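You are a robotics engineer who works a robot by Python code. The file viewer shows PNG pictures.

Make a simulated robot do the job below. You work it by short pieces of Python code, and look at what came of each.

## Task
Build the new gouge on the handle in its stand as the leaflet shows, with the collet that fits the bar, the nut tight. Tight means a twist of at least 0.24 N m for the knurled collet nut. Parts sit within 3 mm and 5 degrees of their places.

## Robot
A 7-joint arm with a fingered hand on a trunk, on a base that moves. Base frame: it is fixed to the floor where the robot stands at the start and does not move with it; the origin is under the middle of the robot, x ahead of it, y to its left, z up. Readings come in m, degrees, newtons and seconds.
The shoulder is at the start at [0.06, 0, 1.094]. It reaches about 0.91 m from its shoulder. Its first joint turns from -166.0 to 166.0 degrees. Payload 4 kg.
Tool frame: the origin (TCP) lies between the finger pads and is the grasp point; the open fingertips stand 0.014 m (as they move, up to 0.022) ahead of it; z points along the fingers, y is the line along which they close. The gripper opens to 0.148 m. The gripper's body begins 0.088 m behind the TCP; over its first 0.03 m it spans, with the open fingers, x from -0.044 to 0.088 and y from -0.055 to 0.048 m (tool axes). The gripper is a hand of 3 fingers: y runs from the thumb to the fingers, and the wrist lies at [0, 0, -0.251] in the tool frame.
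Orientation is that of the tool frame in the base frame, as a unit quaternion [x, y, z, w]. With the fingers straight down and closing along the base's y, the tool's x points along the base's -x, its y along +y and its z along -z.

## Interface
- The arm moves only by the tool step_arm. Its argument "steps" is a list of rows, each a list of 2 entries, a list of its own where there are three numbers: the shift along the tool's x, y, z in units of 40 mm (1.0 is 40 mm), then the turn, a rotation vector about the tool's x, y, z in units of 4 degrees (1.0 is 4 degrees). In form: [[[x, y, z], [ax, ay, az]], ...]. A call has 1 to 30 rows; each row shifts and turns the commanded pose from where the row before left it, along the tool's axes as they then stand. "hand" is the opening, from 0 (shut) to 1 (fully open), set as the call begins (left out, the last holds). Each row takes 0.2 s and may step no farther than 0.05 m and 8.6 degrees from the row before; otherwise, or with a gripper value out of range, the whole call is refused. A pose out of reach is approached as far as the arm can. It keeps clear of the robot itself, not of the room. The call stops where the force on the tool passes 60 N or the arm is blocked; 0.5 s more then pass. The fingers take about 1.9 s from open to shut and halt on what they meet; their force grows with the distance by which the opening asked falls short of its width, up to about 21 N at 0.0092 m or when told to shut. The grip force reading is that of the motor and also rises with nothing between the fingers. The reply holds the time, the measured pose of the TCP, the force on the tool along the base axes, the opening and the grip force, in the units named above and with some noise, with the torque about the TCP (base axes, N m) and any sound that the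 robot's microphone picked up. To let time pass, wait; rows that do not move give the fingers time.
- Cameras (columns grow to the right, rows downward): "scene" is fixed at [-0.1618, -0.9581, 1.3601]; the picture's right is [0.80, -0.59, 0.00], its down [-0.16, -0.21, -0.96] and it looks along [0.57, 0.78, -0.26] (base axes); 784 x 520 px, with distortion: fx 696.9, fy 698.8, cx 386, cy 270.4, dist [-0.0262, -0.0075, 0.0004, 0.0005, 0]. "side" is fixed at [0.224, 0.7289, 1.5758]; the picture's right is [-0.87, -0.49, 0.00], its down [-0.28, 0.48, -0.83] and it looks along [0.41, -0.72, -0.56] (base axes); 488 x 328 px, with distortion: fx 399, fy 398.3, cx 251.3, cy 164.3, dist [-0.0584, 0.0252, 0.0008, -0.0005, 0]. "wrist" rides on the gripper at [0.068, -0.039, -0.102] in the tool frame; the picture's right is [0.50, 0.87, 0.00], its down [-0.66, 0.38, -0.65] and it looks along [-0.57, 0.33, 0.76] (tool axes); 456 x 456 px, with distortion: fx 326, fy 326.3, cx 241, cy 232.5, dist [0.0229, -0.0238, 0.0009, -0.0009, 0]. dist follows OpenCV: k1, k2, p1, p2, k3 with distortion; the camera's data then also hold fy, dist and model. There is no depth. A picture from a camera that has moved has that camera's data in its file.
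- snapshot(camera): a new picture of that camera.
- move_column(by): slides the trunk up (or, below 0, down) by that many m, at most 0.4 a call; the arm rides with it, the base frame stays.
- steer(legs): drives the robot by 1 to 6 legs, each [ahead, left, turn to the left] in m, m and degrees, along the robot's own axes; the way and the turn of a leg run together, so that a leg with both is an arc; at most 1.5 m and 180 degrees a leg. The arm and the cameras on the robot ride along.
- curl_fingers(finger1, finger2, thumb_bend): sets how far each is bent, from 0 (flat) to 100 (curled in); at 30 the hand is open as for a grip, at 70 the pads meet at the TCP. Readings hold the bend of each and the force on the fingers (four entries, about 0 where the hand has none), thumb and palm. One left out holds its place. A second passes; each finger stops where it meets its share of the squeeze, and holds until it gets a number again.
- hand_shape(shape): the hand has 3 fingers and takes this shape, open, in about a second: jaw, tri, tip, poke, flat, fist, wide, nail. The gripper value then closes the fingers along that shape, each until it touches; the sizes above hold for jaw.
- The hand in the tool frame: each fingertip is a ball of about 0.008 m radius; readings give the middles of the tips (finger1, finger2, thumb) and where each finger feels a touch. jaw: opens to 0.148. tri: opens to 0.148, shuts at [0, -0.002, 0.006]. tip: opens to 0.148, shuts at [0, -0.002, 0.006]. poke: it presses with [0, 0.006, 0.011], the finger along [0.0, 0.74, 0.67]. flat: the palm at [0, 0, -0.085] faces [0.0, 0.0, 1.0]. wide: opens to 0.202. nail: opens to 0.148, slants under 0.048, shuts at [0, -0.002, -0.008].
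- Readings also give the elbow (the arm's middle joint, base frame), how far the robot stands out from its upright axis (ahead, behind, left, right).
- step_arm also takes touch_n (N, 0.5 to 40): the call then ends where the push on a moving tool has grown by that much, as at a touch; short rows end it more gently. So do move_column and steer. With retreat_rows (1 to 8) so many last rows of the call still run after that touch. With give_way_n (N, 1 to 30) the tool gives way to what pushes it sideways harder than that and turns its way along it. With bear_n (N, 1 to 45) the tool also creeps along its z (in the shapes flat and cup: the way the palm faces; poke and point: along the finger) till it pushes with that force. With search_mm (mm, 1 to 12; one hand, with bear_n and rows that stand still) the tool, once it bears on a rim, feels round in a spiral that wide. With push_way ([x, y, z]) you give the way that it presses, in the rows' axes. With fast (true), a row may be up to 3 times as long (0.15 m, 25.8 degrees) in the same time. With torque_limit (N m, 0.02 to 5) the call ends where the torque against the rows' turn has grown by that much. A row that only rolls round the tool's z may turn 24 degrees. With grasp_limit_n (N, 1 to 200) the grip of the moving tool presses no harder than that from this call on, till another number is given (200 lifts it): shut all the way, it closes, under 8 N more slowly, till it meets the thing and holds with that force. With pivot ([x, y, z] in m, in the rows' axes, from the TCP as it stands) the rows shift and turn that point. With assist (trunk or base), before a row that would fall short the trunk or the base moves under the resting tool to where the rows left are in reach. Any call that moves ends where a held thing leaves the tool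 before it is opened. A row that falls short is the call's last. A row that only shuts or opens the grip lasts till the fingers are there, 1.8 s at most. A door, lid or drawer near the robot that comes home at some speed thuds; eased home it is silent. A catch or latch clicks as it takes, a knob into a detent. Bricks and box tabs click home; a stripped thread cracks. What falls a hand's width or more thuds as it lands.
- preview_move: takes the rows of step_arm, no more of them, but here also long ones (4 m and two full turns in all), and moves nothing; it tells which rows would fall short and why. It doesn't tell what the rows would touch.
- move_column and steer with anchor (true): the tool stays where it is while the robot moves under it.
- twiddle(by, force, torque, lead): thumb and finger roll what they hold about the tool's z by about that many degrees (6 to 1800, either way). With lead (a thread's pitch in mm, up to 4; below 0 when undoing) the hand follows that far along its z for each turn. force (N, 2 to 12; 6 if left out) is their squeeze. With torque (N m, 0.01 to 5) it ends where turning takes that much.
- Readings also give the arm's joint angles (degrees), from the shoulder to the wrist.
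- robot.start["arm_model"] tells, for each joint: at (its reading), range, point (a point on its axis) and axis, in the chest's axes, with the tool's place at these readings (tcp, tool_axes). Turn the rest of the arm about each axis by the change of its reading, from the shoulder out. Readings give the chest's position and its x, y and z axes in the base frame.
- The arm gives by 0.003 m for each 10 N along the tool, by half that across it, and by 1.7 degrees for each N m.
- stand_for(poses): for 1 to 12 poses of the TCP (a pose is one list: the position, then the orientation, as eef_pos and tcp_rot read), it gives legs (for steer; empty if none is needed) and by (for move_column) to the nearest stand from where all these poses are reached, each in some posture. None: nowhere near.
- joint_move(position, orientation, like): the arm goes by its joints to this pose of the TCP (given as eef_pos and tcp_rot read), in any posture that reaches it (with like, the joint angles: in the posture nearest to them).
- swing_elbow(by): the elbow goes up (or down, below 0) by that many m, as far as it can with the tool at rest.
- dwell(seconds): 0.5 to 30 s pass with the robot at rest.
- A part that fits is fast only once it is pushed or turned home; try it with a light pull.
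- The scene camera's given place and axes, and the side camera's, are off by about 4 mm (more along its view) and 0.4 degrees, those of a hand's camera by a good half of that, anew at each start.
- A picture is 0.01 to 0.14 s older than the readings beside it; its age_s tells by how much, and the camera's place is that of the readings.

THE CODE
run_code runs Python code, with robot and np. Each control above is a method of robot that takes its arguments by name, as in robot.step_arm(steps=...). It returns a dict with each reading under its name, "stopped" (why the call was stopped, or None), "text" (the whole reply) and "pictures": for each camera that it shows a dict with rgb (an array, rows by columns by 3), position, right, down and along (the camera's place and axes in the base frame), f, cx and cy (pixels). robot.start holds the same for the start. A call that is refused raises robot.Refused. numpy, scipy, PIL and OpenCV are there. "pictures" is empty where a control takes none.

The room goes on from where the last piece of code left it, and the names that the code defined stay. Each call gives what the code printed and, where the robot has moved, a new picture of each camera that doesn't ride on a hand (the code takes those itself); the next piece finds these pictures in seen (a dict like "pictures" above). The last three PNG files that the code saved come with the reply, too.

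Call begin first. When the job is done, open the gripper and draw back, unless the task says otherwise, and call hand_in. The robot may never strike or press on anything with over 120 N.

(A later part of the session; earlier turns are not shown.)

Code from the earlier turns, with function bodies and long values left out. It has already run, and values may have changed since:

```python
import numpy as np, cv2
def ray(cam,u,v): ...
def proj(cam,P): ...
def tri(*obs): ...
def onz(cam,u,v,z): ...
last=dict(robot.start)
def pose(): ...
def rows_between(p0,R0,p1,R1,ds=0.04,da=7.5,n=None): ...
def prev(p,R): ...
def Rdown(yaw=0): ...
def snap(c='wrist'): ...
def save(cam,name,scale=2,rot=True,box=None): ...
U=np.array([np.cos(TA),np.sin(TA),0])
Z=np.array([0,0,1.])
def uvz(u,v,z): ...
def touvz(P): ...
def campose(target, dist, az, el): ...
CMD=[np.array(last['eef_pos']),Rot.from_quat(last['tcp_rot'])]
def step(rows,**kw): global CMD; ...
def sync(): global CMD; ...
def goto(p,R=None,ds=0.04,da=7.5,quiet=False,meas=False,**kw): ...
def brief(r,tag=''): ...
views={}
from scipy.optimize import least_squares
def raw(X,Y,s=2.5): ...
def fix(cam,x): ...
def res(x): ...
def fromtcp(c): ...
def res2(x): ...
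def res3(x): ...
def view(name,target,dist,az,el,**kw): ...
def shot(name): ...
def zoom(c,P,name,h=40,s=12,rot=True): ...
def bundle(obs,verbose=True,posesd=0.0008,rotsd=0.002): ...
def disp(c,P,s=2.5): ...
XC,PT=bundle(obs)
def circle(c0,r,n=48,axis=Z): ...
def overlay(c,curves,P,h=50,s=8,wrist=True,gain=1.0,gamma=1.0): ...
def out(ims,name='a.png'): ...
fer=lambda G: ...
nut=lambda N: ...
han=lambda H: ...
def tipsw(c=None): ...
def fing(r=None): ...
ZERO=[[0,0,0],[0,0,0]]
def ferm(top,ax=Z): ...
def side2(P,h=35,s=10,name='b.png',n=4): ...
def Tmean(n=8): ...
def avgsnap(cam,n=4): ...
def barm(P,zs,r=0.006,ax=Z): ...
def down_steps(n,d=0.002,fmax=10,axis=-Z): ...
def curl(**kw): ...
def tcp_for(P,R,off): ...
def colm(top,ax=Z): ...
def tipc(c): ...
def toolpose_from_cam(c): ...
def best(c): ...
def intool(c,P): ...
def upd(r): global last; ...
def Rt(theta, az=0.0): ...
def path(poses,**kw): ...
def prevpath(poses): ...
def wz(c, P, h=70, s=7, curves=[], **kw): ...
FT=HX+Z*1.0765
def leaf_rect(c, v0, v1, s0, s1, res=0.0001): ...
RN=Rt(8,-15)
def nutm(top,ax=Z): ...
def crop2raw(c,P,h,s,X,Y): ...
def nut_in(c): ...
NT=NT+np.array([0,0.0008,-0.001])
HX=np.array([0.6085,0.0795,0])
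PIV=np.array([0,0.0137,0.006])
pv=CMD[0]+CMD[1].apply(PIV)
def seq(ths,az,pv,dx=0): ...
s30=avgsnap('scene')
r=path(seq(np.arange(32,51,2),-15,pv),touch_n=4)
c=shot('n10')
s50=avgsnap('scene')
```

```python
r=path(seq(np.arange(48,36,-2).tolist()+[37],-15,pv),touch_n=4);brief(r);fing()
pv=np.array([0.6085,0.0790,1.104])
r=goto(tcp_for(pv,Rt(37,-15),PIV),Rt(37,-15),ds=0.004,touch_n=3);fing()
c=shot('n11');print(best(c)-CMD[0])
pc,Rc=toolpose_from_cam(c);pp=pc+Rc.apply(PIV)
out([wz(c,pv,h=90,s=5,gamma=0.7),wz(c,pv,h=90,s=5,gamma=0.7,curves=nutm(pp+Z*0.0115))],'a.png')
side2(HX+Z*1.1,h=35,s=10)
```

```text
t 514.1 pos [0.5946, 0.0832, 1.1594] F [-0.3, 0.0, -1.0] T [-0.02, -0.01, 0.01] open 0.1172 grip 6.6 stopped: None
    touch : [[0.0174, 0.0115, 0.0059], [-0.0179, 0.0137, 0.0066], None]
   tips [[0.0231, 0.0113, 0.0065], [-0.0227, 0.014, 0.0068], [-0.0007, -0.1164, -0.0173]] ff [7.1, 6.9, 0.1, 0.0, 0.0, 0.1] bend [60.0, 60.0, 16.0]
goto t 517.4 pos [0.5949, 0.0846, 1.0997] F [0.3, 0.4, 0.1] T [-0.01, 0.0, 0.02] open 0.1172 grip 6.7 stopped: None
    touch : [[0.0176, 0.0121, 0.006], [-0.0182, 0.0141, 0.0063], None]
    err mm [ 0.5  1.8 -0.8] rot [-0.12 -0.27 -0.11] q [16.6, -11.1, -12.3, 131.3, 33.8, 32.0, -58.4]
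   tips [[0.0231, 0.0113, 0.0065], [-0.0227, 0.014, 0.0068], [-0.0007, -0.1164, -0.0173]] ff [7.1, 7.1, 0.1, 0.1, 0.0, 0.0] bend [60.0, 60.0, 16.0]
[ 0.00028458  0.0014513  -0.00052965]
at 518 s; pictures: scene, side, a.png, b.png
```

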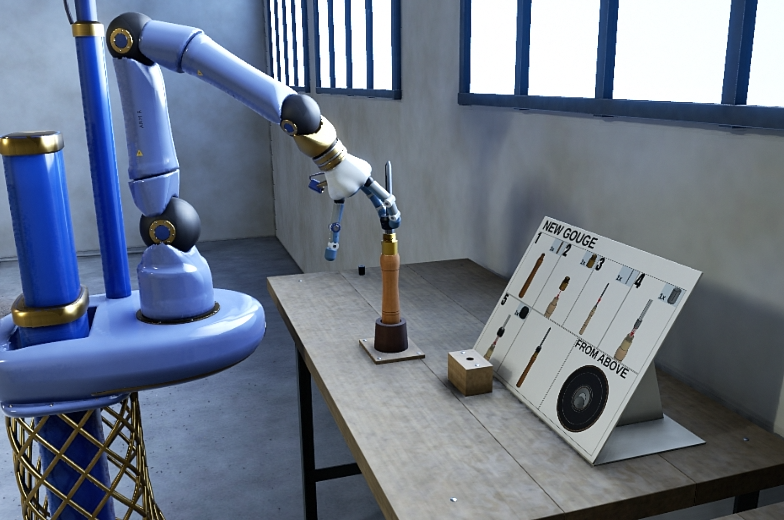

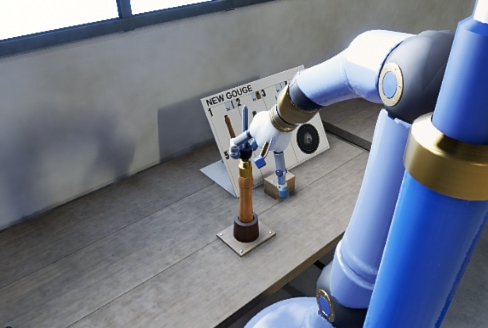

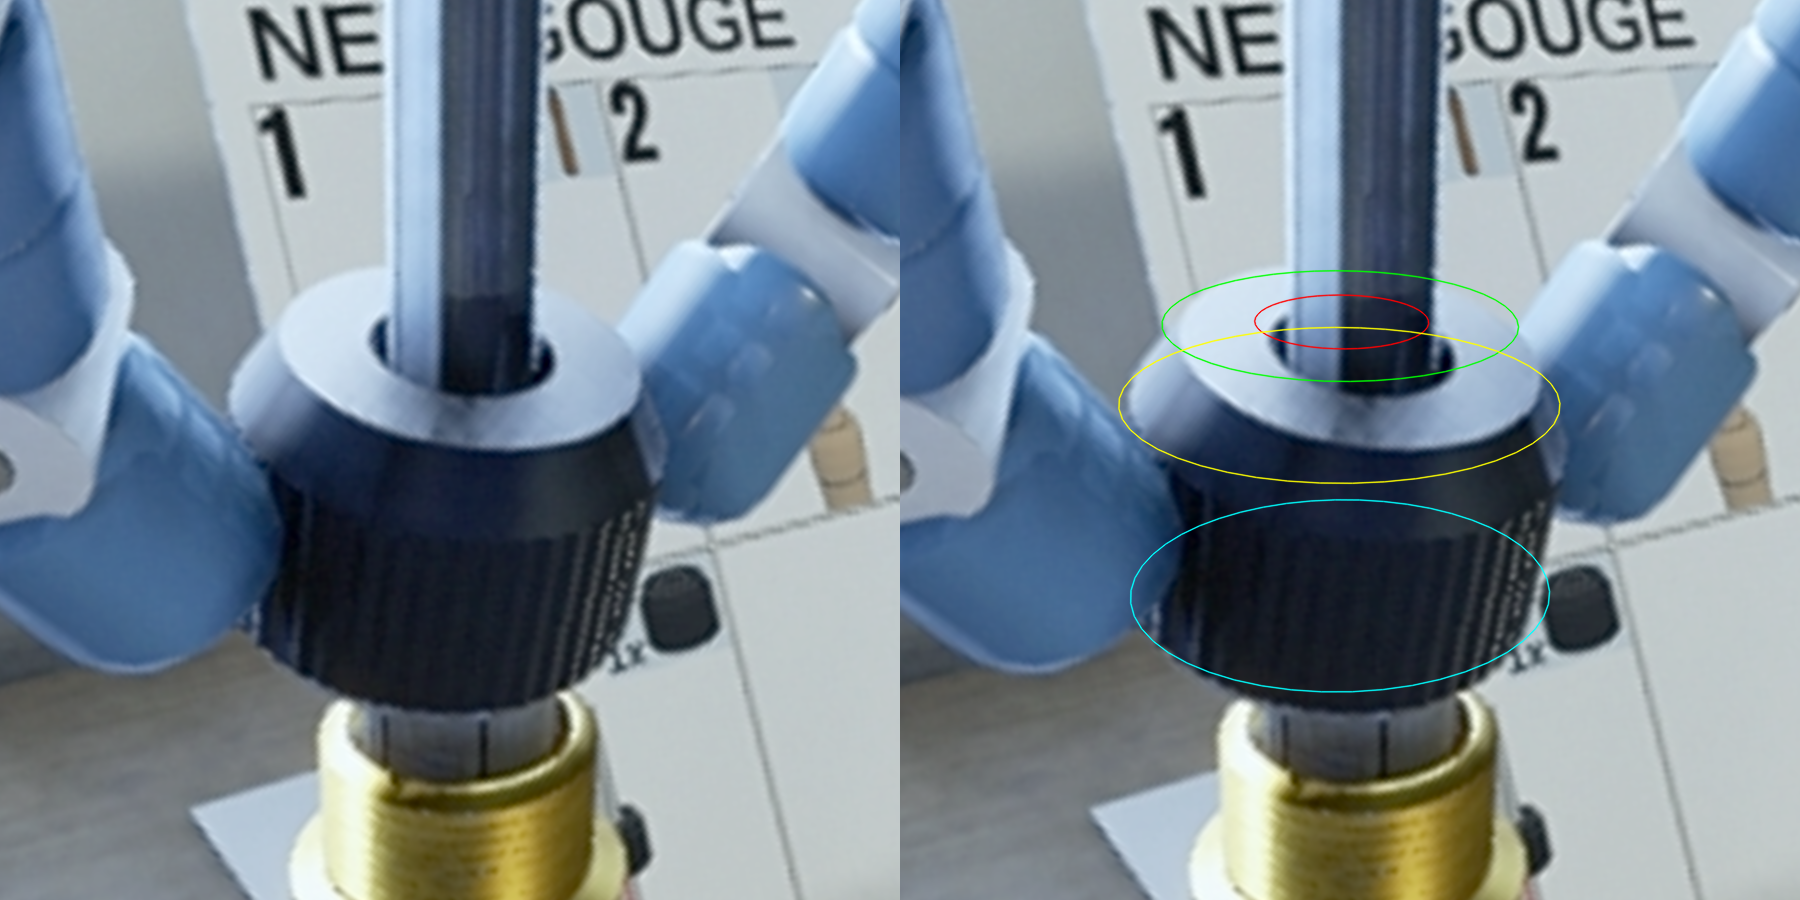

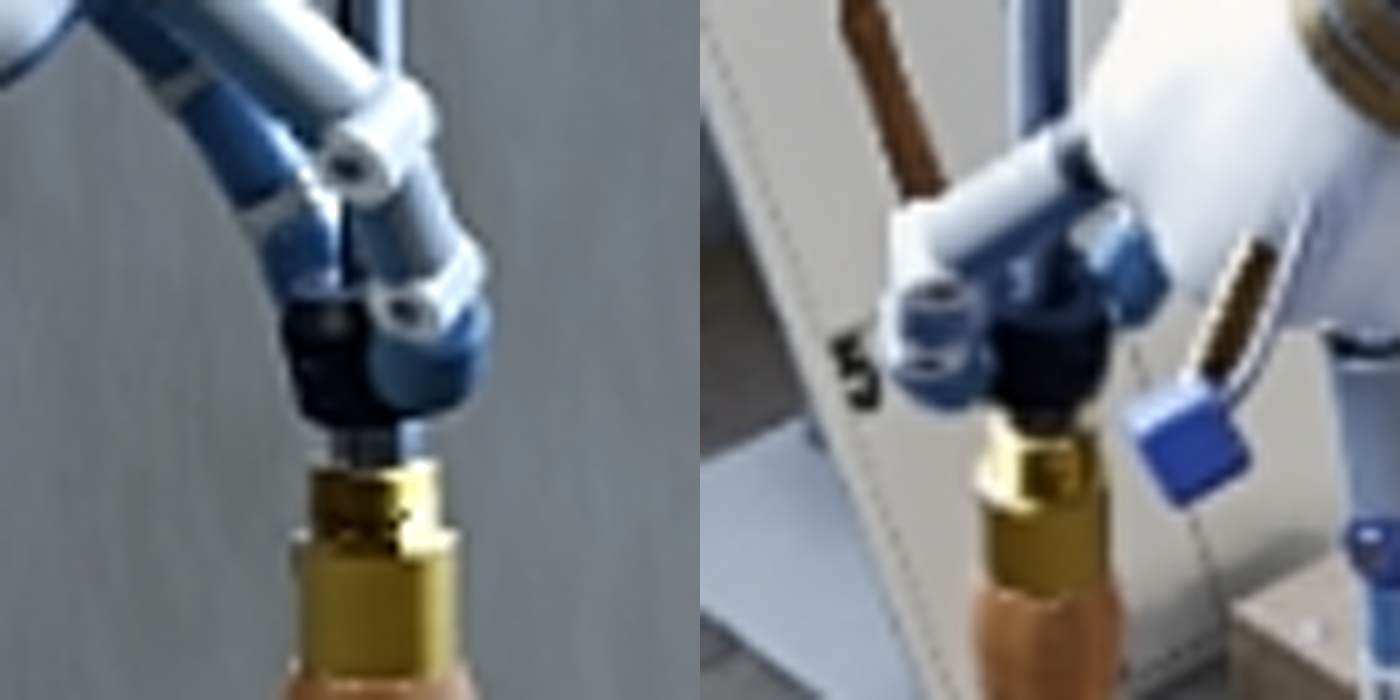

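```python
def fit_nut(c,pts,guess):
    # pts: raw pixel points on the top face's outer rim (r=0.0143)
    cf=fix(c,XC)
    def res(x):
        ax=np.array([x[3],x[4],1.]);q=proj(cf,circle(x[:3],0.0143,n=360,axis=ax))
        return [np.min(np.linalg.norm(q-p,axis=1)) for p in pts]
    s=least_squares(res,np.r_[guess,0,0],x_scale=[.001]*3+[.05]*2,diff_step=None);return s.x,s.fun
pv=pv+Z*0.006
r=goto(tcp_for(pv,Rt(37,-15),PIV),Rt(37,-15),ds=0.003,touch_n=3)
c0=shot('n12');s0_=avgsnap('scene')
r=path(seq([35,33,31],-15,pv),touch_n=3);brief(r);fing()
c=shot('n13');s1_=avgsnap('scene')
out([wz(k,pv,h=90,s=5,gamma=0.7) for k in (c0,c)],'a.png')
out([overlay(k,[],HX+Z*1.14,h=60,s=6,wrist=False,gamma=0.8) for k in (s0_,s1_)],'b.png')
```

```text
goto t 518.9 pos [0.5949, 0.0849, 1.1059] F [0.6, -1.1, -0.7] T [-0.03, -0.02, -0.01] open 0.1169 grip 3.5 stopped: None
    touch : [[0.0168, 0.0126, 0.006], [-0.0187, 0.0144, 0.0066], None]
    err mm [ 0.5  2.1 -0.6] rot [-0.16  0.02 -0.13] q [17.0, -11.5, -12.1, 130.6, 32.8, 33.0, -57.3]
 t 520.6 pos [0.5934, 0.0847, 1.108] F [0.2, -0.5, -1.0] T [0.01, 0.04, 0.04] open 0.117 grip 7.5 stopped: None
    touch : [[0.018, 0.0121, 0.0053], [-0.0178, 0.0152, 0.0053], None]
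   tips [[0.0226, 0.0121, 0.0062], [-0.0221, 0.0142, 0.0063], [-0.0007, -0.1164, -0.0173]] ff [7.2, 7.4, 0.0, 0.1, 0.0, 0.1] bend [60.0, 60.0, 16.0]
at 521 s; pictures: scene, side, a.png, b.png
```

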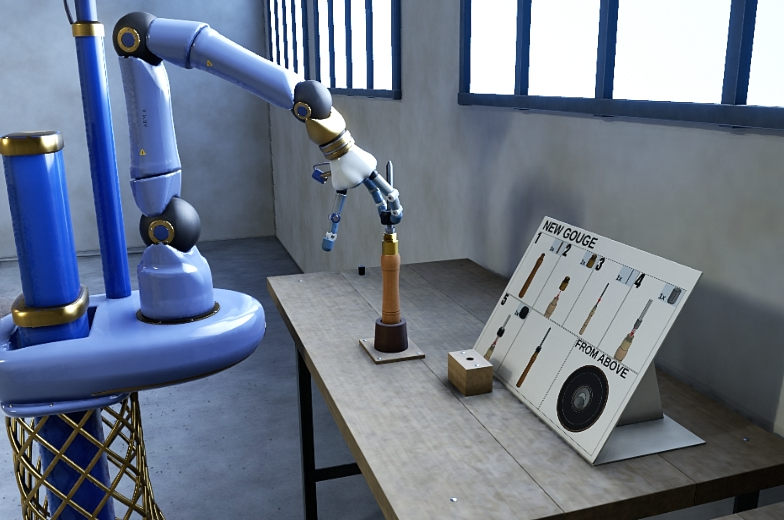

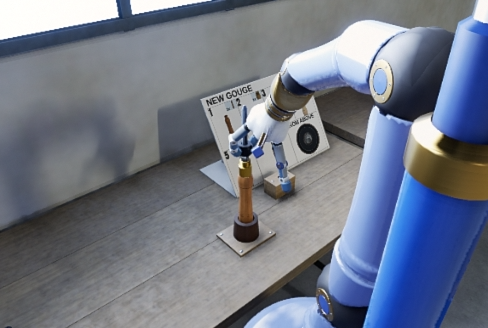

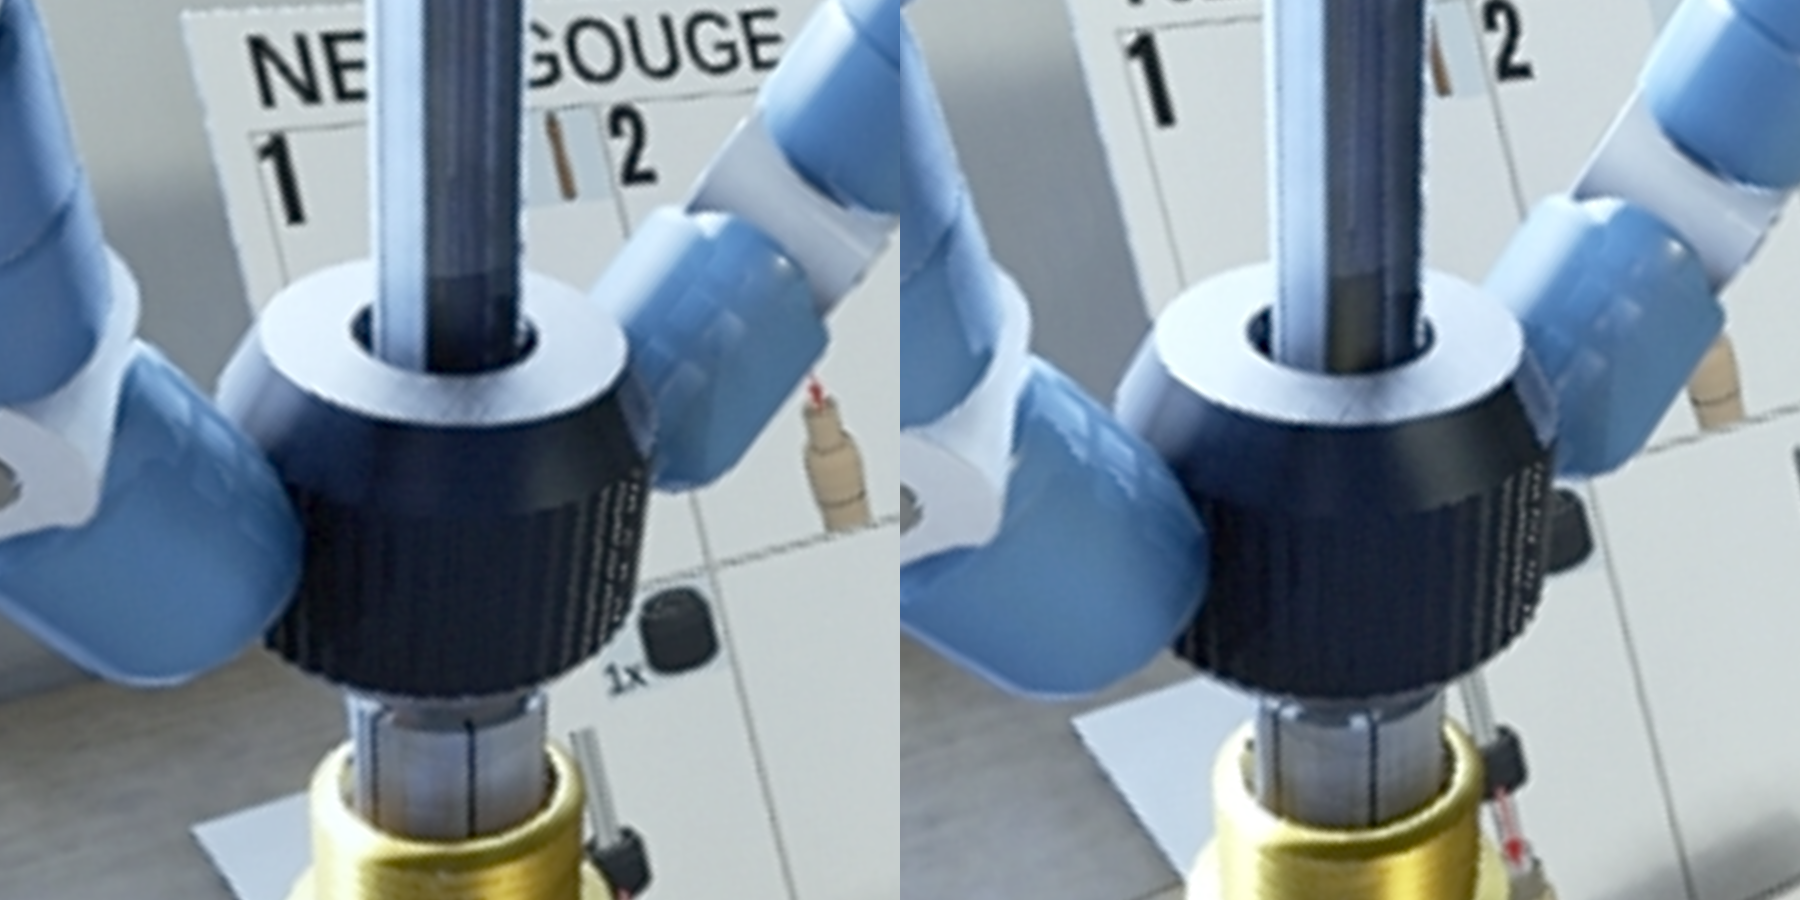

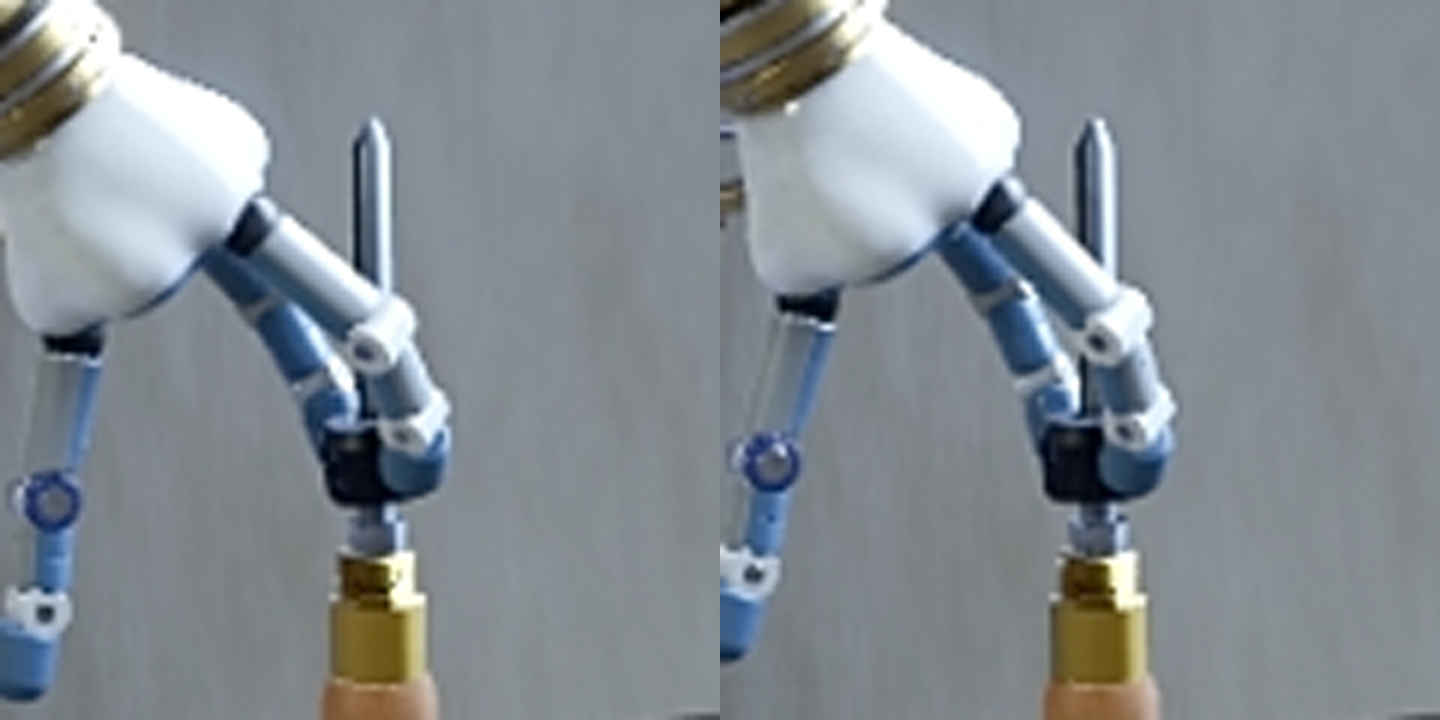

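```python
TH=28.5
r=path(seq([30,TH],-15,pv),touch_n=3)
pv[1]-=0.001
r=goto(tcp_for(pv-Z*0.012,Rt(TH,-15),PIV),Rt(TH,-15),ds=0.002,touch_n=2)
r=down_steps(9,d=0.0015,fmax=3);fing()
c=shot('n14');pc,Rc=toolpose_from_cam(c);print('pinch',best(c)+Rc.apply(PIV))
out([wz(c,FT+Z*0.005,h=90,s=6,gamma=0.7)],'a.png')
side2(HX+Z*1.13,h=60,s=6)
```

```text
goto t 523.6 pos [0.5951, 0.0821, 1.0962] F [0.1, -0.3, -0.5] T [0.01, 0.01, -0.01] open 0.117 grip 7.7 stopped: None
    touch : [[0.0174, 0.0121, 0.0056], [-0.0169, 0.0145, 0.0058], None]
    err mm [ 1.   0.2 -0.5] rot [0.04 0.01 0.  ] q [19.1, -7.3, -7.6, 124.8, 21.3, 39.6, -45.0]
[0.5941 0.0819 1.0952] [0.5941, 0.083, 1.0947] F [0.01, -0.5, -1.14] T [0.04, -0.02, 0.03] tipz [0.0061, 0.0063, -0.0173] None None None
[0.5941 0.0819 1.0937] [0.595, 0.0842, 1.0937] F [-0.28, 0.04, -1.22] T [0.01, 0.02, -0.05] tipz [0.0061, 0.0063, -0.0173] None None None
[0.5941 0.0819 1.0922] [0.5958, 0.0838, 1.0907] F [-0.05, 0.07, -0.78] T [0.01, 0.01, 0.03] tipz [0.0061, 0.0063, -0.0173] None None None
[0.5941 0.0819 1.0907] [0.5949, 0.0824, 1.0903] F [-0.01, -0.27, -0.69] T [-0.02, -0.03, 0.0] tipz [0.0061, 0.0063, -0.0173] None None None
[0.5941 0.0819 1.0892] [0.5954, 0.0836, 1.0893] F [0.09, -0.05, -0.95] T [-0.05, -0.01, -0.05] tipz [0.0061, 0.0063, -0.0173] None None None
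[0.5941 0.0819 1.0877] [0.5944, 0.0839, 1.085] F [-0.12, 0.21, -1.44] T [0.03, -0.01, -0.01] tipz [0.0059, 0.0063, -0.0173] None None None
[0.5941 0.0819 1.0862] [0.5945, 0.084, 1.0852] F [-0.39, 0.23, 2.76] T [-0.02, 0.03, 0.02] tipz [0.0062, 0.0064, -0.0173] None None None
[0.5941 0.0819 1.0847] [0.5939, 0.0831, 1.0851] F [0.17, -0.16, 2.87] T [-0.07, -0.01, 0.05] tipz [0.0062, 0.0061, -0.0173] None None None
[0.5941 0.0819 1.0832] [0.5937, 0.0833, 1.0832] F [0.31, 0.39, 4.18] T [0.0, -0.03, 0.0] tipz [0.0061, 0.0087, -0.0173] None None None
   tips [[0.0214, 0.01, 0.0061], [-0.0244, 0.0141, 0.0087], [-0.0007, -0.1164, -0.0173]] ff [7.0, 6.5, 0.0, 0.0, 0.0, 0.0] bend [62.0, 59.0, 17.0]
pinch [0.60797632 0.07907281 1.08509188]
at 536 s; pictures: scene, side, a.png, b.png
```

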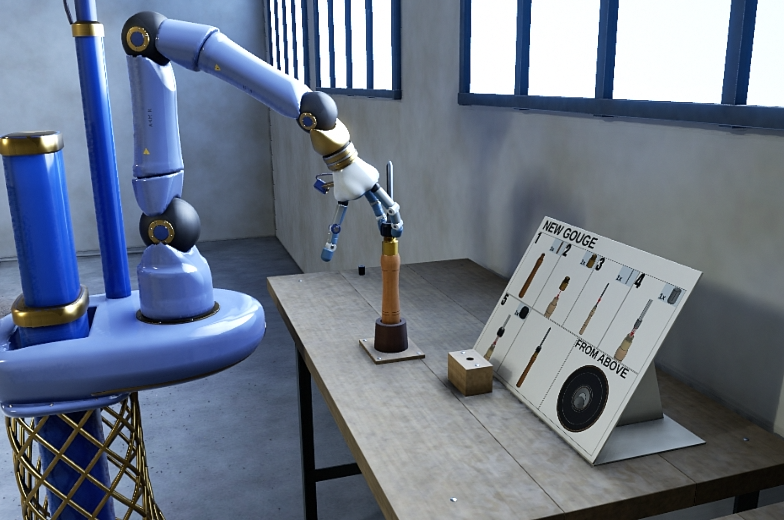

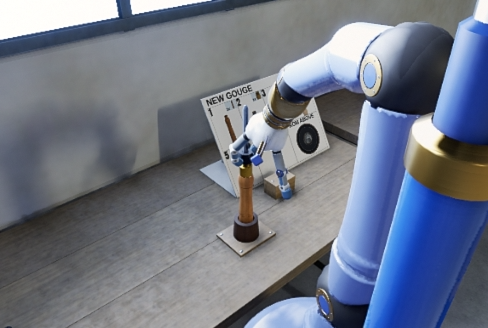

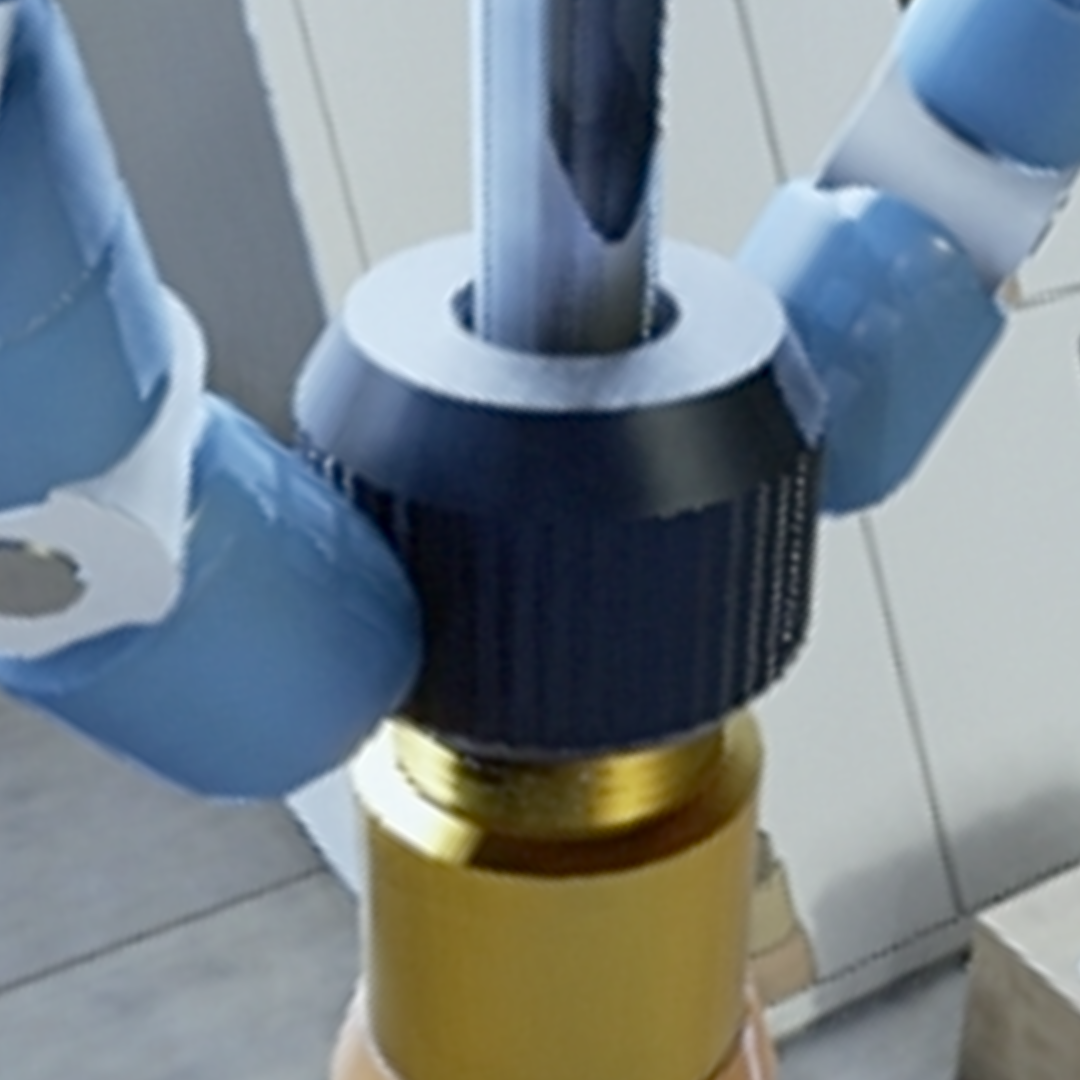

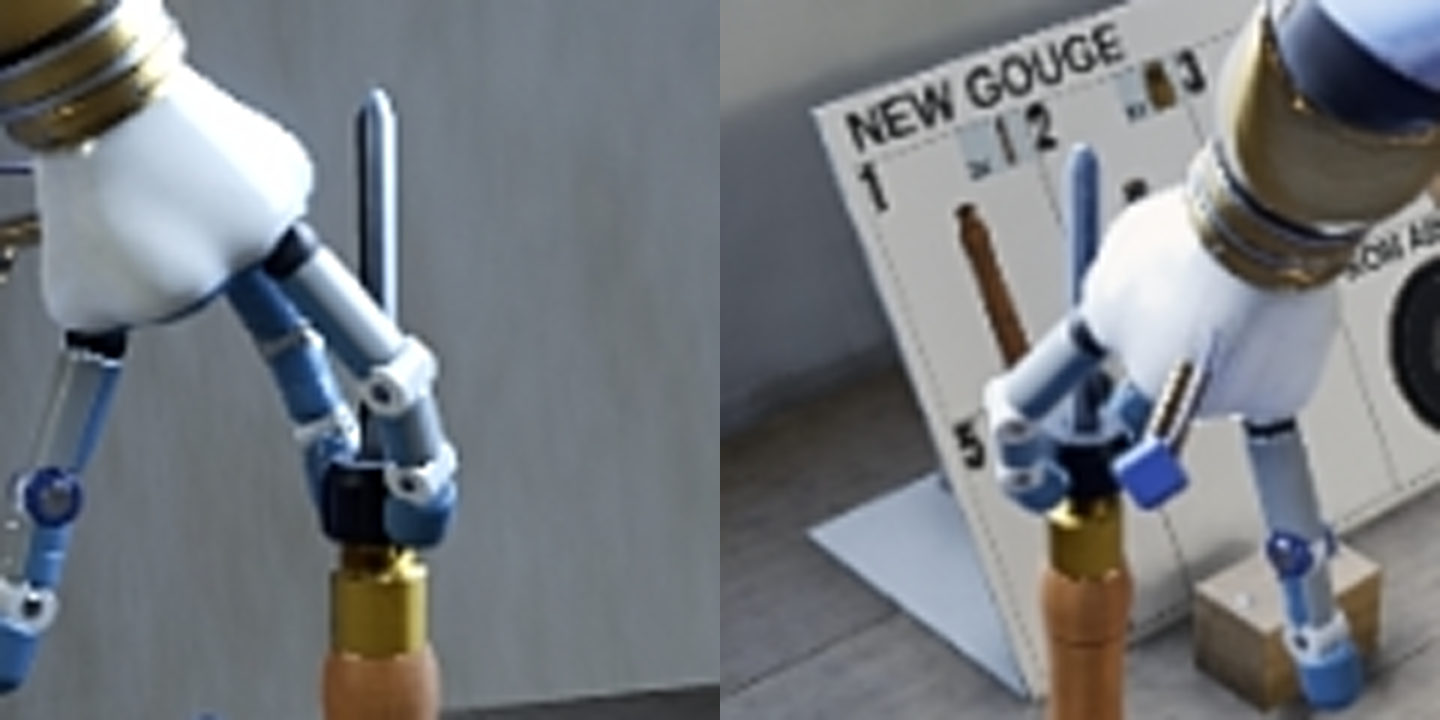

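```python
AX=HX.copy()
def taxis(F=None,T=None,ax=None):
    F=np.array(last['ft_force'] if F is None else F);T=np.array(last['wrist_torque'] if T is None else T)
    p=np.array(last['eef_pos']);ax=p+pose()[1].apply(PIV) if ax is None else ax
    return T[2]+np.cross(p-ax,F)[2]
AZ=-15.
pv=CMD[0]+CMD[1].apply(PIV);print(pv)
def orbit(az1,dz=0.0,da=5,**kw):
    global AZ,pv
    n=max(1,int(np.ceil(abs(az1-AZ)/da)));poses=[]
    for i in range(1,n+1):
        a=AZ+(az1-AZ)*i/n;poses.append((tcp_for(pv+Z*dz*i/n,Rt(TH,a),PIV),Rt(TH,a)))
    r=path(poses,**kw)
    if r['stopped']:
        print('STOP',r['stopped']);y=CMD[1].apply([1,0,0]);AZ=np.degrees(np.arctan2(y[1],y[0]))-90
        AZ=(AZ-az1+180)%360-180+az1
    else: AZ=az1
    pv=pv+Z*dz
    return r
def logl(tag=''):
    F,T=Tmean(3);print(tag,'az',round(AZ,1),'F',F,'Tax',round(taxis(F,T),3),'T',T,'ff',[last['finger forces'][i] for i in(0,1,4)],'pinch',(np.array(last['eef_pos'])+pose()[1].apply(PIV)).round(4),'q',last['joint angles'])
    return F,taxis(F,T)
cs=[views['n14']]
for a in (-25,-40,-60,-80,-100,-120):
    r=orbit(a,dz=(a-AZ)/360*0.0015);F,t=logl()
    if a in(-60,-120):cs.append(shot('o%d'%-a))
    if r['stopped'] or abs(t)>0.15:break
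fing()
out([wz(k,FT+Z*0.01,h=100,s=3,gamma=0.7) for k in cs],'a.png')
side2(HX+Z*1.13,h=60,s=6)
```

```text
[0.6085 0.078  1.0845]
 az -25 F [-0.1   0.37  0.5 ] Tax 0.003 T [ 0.007 -0.007  0.007] ff [4.0, 4.3, 0.1] pinch [0.6084 0.0801 1.0829] q [20.1, -8.3, -3.1, 128.4, 14.9, 33.1, -28.2]
 az -40 F [ 0.1  -0.67  0.43] Tax 0.044 T [ 0.023 -0.033  0.037] ff [4.2, 4.3, 0.0] pinch [0.6075 0.0796 1.0848] q [24.7, -9.0, 7.9, 128.8, -1.5, 31.7, 4.8]
 az -60 F [0.07 0.   0.73] Tax 0.022 T [-0.007 -0.007  0.023] ff [4.0, 4.2, 0.0] pinch [0.608  0.0797 1.0846] q [29.9, -6.8, 20.8, 126.3, -20.5, 37.2, 45.9]
 az -80 F [0.3  0.03 0.43] Tax 0.039 T [0.01  0.    0.043] ff [3.7, 4.2, 0.0] pinch [0.6081 0.0801 1.0848] q [29.2, -0.8, 27.5, 120.4, -32.0, 49.3, 77.7]
 az -100 F [-0.27  0.03 -0.07] Tax 0.031 T [-0.023 -0.003  0.027] ff [2.9, 3.7, 0.1] pinch [0.6086 0.0808 1.0843] q [25.3, 7.2, 28.5, 112.2, -36.4, 63.1, 100.7]
 az -120 F [ 0.07  0.2  -0.03] Tax 0.031 T [0.013 0.    0.03 ] ff [3.1, 3.6, 0.0] pinch [0.608  0.0802 1.0845] q [24.2, 15.5, 29.8, 102.3, -36.3, 76.0, 118.5]
   tips [[0.0234, 0.0163, 0.0065], [-0.0209, 0.0179, 0.0069], [-0.0007, -0.1164, -0.0173]] ff [3.0, 3.5, 0.1, 0.0, 0.1, 0.0] bend [59.0, 59.0, 17.0]
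at 550 s; pictures: scene, side, a.png, b.png
```

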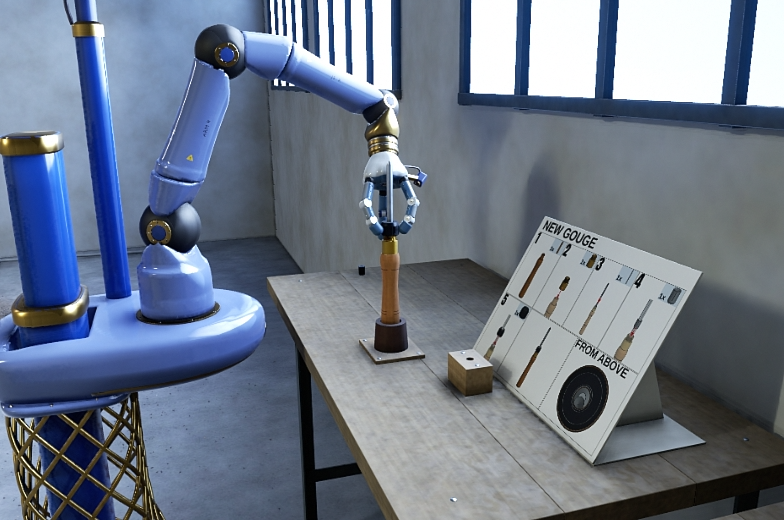

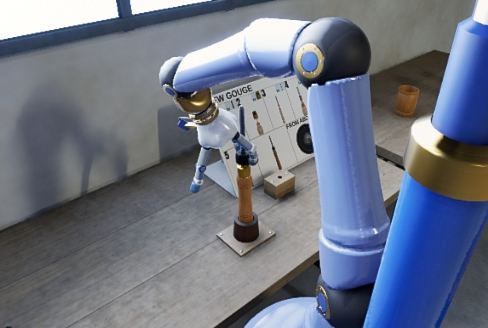

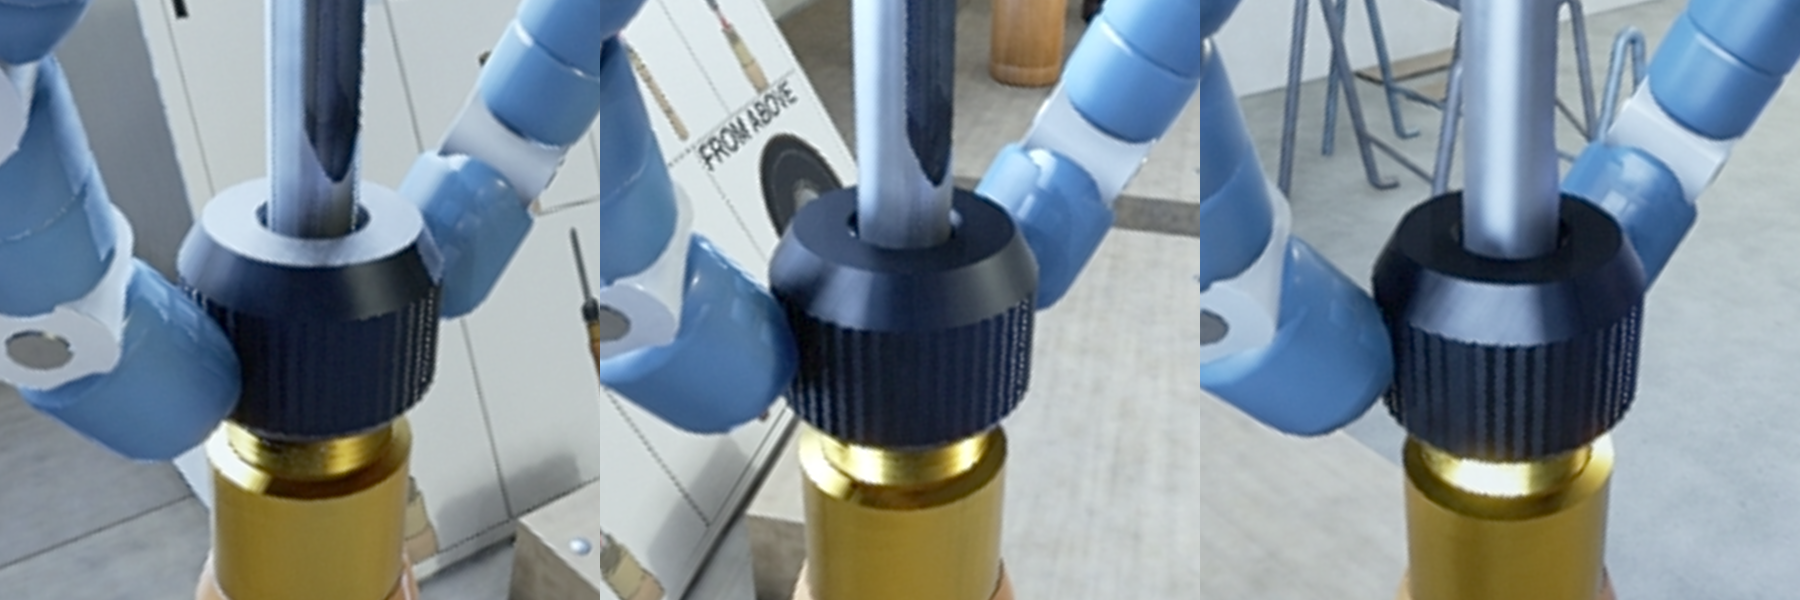

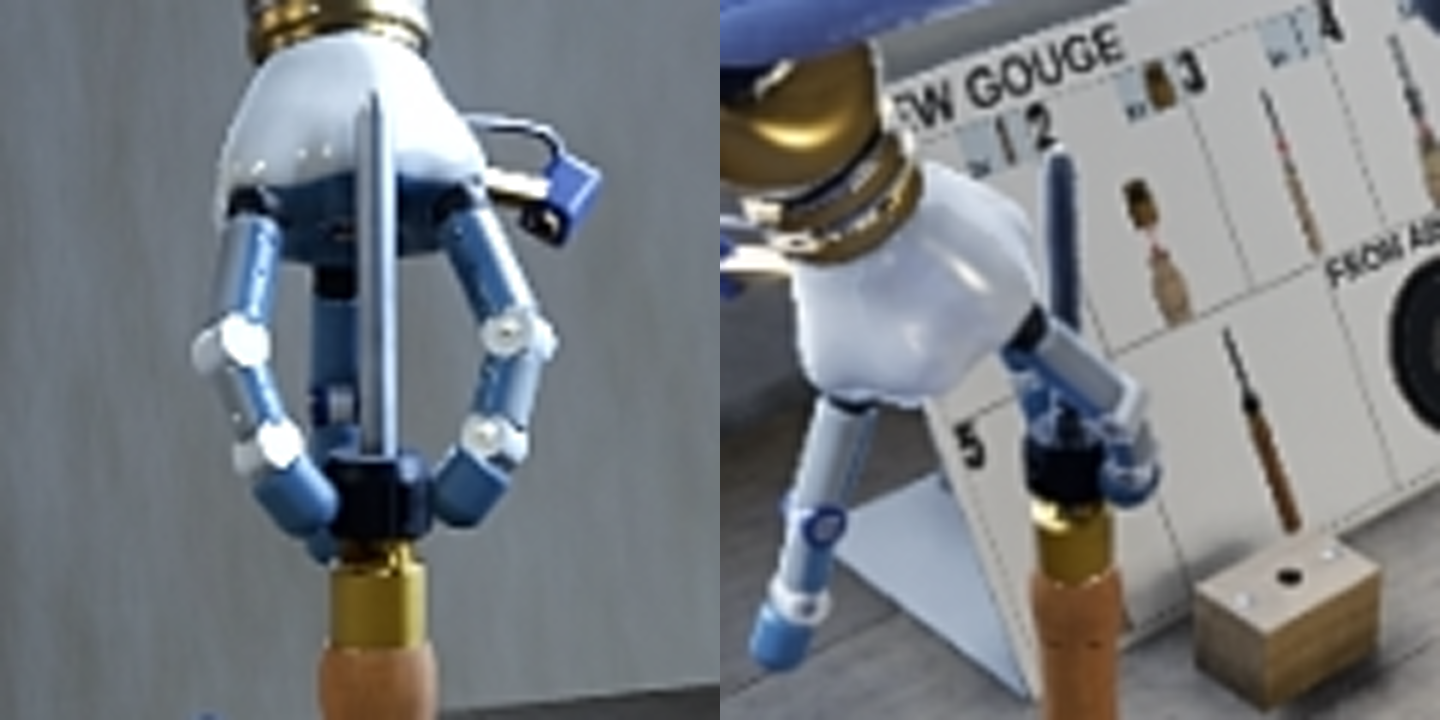

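```python
r=curl(finger1=56,finger2=56);r=curl(finger1=52,finger2=52)
c=shot('o_rel');CMD[0]=best(c)
pv=np.array([0.6085,0.0795,1.087])
TH=32;PIV=np.array([0,0.0026,0.005])
goto(tcp_for(pv,Rt(TH,AZ),PIV),Rt(TH,AZ),ds=0.005,da=2,touch_n=3)
r=orbit(-15,da=7);brief(r)
c=shot('o_a')
r=step([ZERO],hand=0.42);r=step([ZERO]*4);brief(r);fing()
c=shot('o_b');pc,Rc=toolpose_from_cam(c);print('axis pt',best(c)+Rc.apply(PIV))
out([wz(c,FT+Z*0.005,h=120,s=4,gamma=0.7),wz(c,FT+Z*0.005,h=120,s=4,gamma=0.7,curves=nutm(HX+Z*1.0965)+tipc(c))],'a.png')
side2(HX+Z*1.13,h=60,s=6)
```

```text
goto t 553.3 pos [0.6109, 0.0848, 1.0901] F [-0.7, 1.0, 1.1] T [0.01, -0.01, -0.02] open 0.1279 grip 0.1 stopped: None
    err mm [-0.   1.1  0.2] rot [-0.18  0.15  0.06] q [23.1, 15.7, 29.1, 102.1, -39.2, 77.9, 119.5]
 t 556.7 pos [0.6049, 0.0828, 1.0885] F [-0.6, 0.2, 0.0] T [0.02, 0.02, 0.04] open 0.1279 grip 0.0 stopped: None
 t 559.5 pos [0.6048, 0.0826, 1.0885] F [-0.4, -0.2, -0.4] T [-0.01, 0.01, 0.0] open 0.0625 grip 0.0 stopped: None
    mean force : [-0.13, -0.06, -0.08]
   tips [[0.0325, 0.0207, 0.0059], [-0.0333, 0.0194, 0.0058], [0.0002, -0.0403, 0.0059]] ff [0.0, 0.1, 0.0, 0.0, 0.0, 0.0] bend [53.0, 53.0, 53.0]
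axis pt [0.6098282  0.08058416 1.08630632]
at 560 s; pictures: scene, side, a.png, b.png
```

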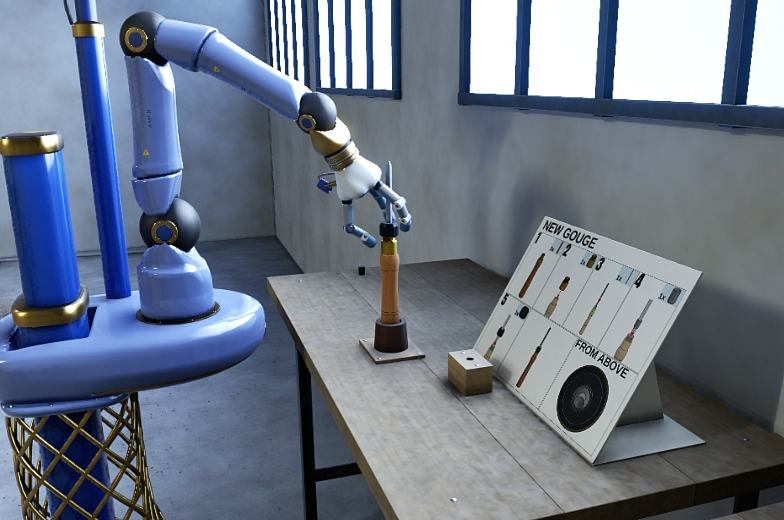

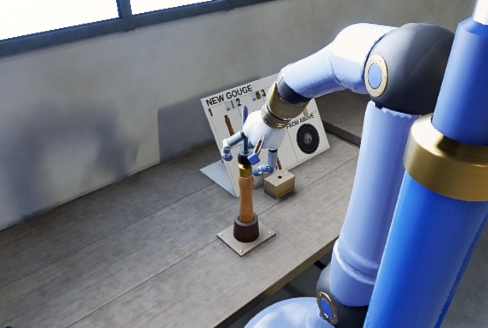

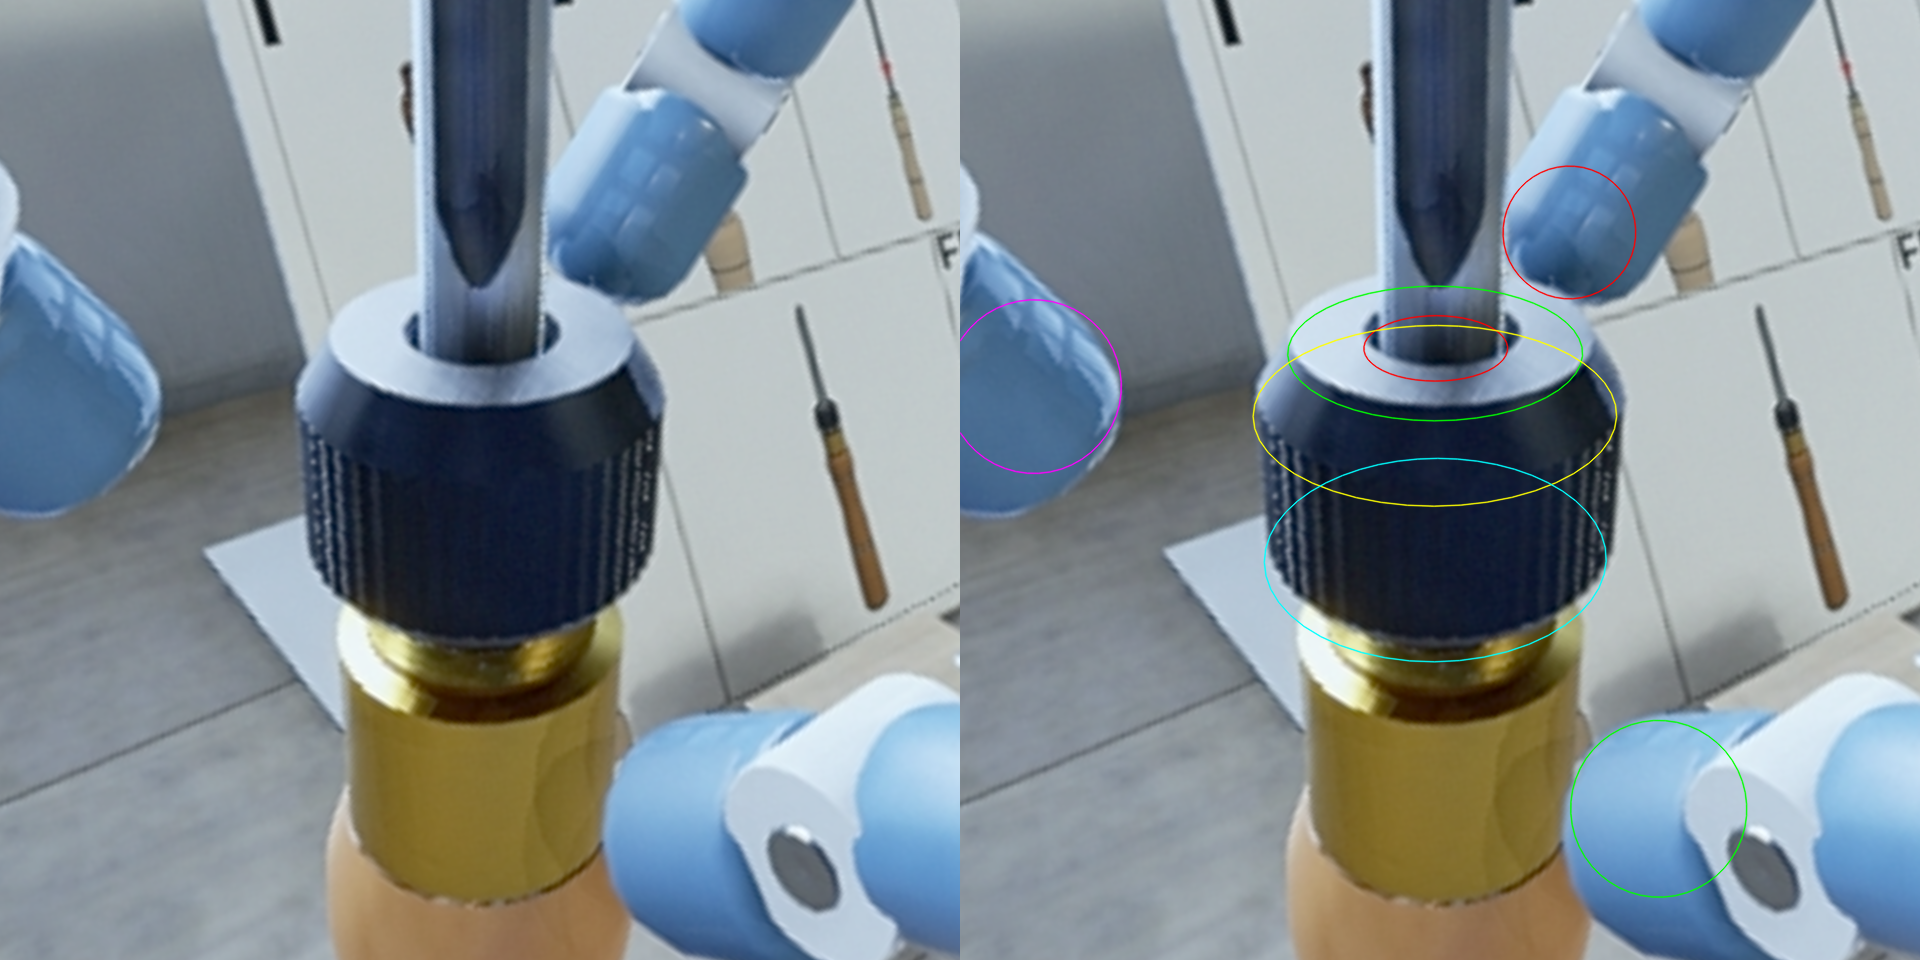

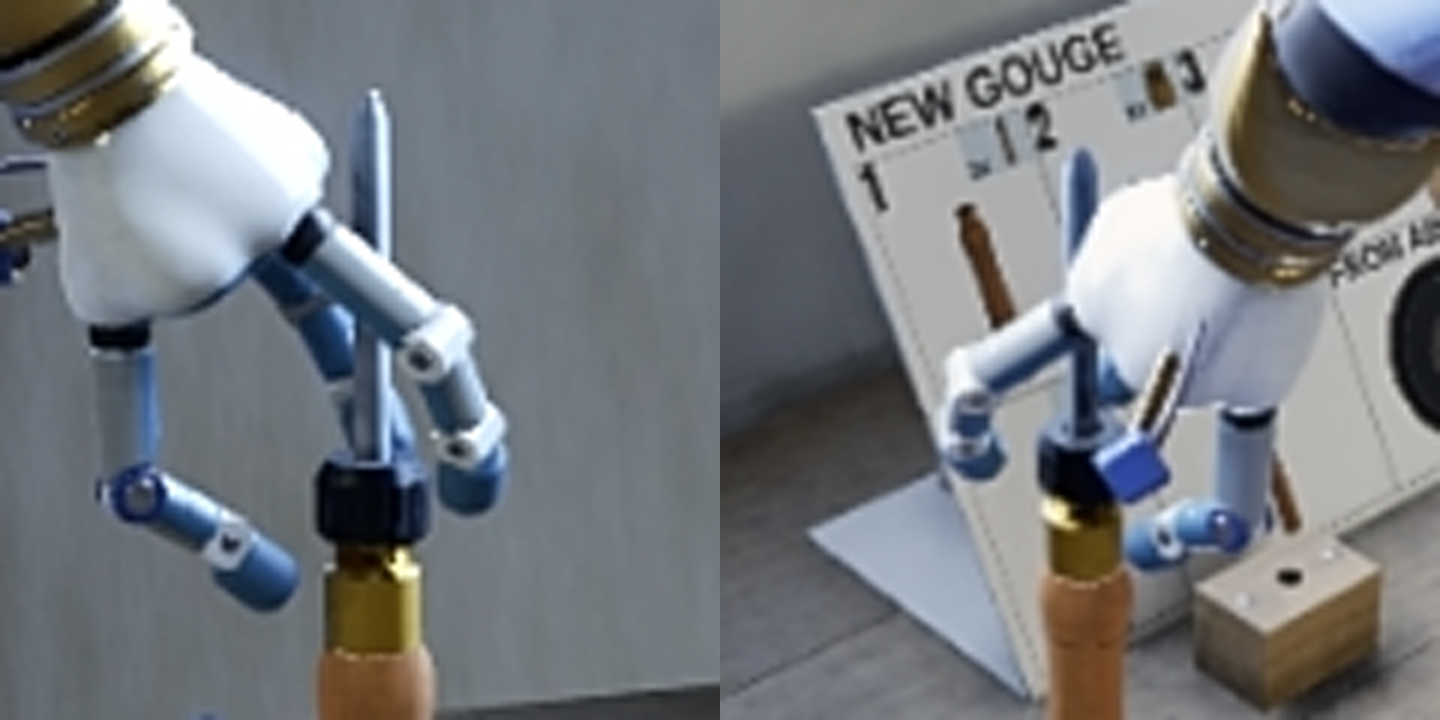

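```python
TH=33
pv=pv+np.array([-0.0015,-0.0005,0.002])
goto(tcp_for(pv,Rt(TH,AZ),PIV),Rt(TH,AZ),quiet=True)
r=step([ZERO],hand=0.0,grasp_limit_n=12);r=step([ZERO]*3);brief(r);fing()
c=shot('o_c');pc,Rc=toolpose_from_cam(c);print('axis pt',best(c)+Rc.apply(PIV))
print('tips world',(best(c)+Rc.apply(np.array(last['fingertips']))-HX).round(4))
out([wz(c,FT+Z*0.005,h=120,s=4,gamma=0.7)],'a.png')
side2(HX+Z*1.13,h=60,s=6)
```

```text
t 563.0 pos [0.6025, 0.0812, 1.0901] F [-1.5, 1.3, -0.3] T [0.01, 0.08, -0.01] open 0.0354 grip 11.7 stopped: None
    mean force : [-0.49, -0.12, 0.23]
    touch : [[0.0172, 0.0101, 0.0035], [-0.0173, 0.0111, 0.0038], [-0.0003, -0.0192, 0.0084]]
   tips [[0.0229, 0.0119, 0.005], [-0.0218, 0.013, 0.0048], [0.0002, -0.0239, 0.0052]] ff [9.3, 9.2, 0.0, 0.0, 10.5, 0.0] bend [61.0, 61.0, 61.0]
axis pt [0.60748347 0.0799563  1.08712591]
tips world [[ 0.0122  0.018   1.0923]
 [ 0.0018 -0.0228  1.0929]
 [-0.0224  0.0063  1.0726]]
at 564 s; pictures: scene, side, a.png, b.png
```

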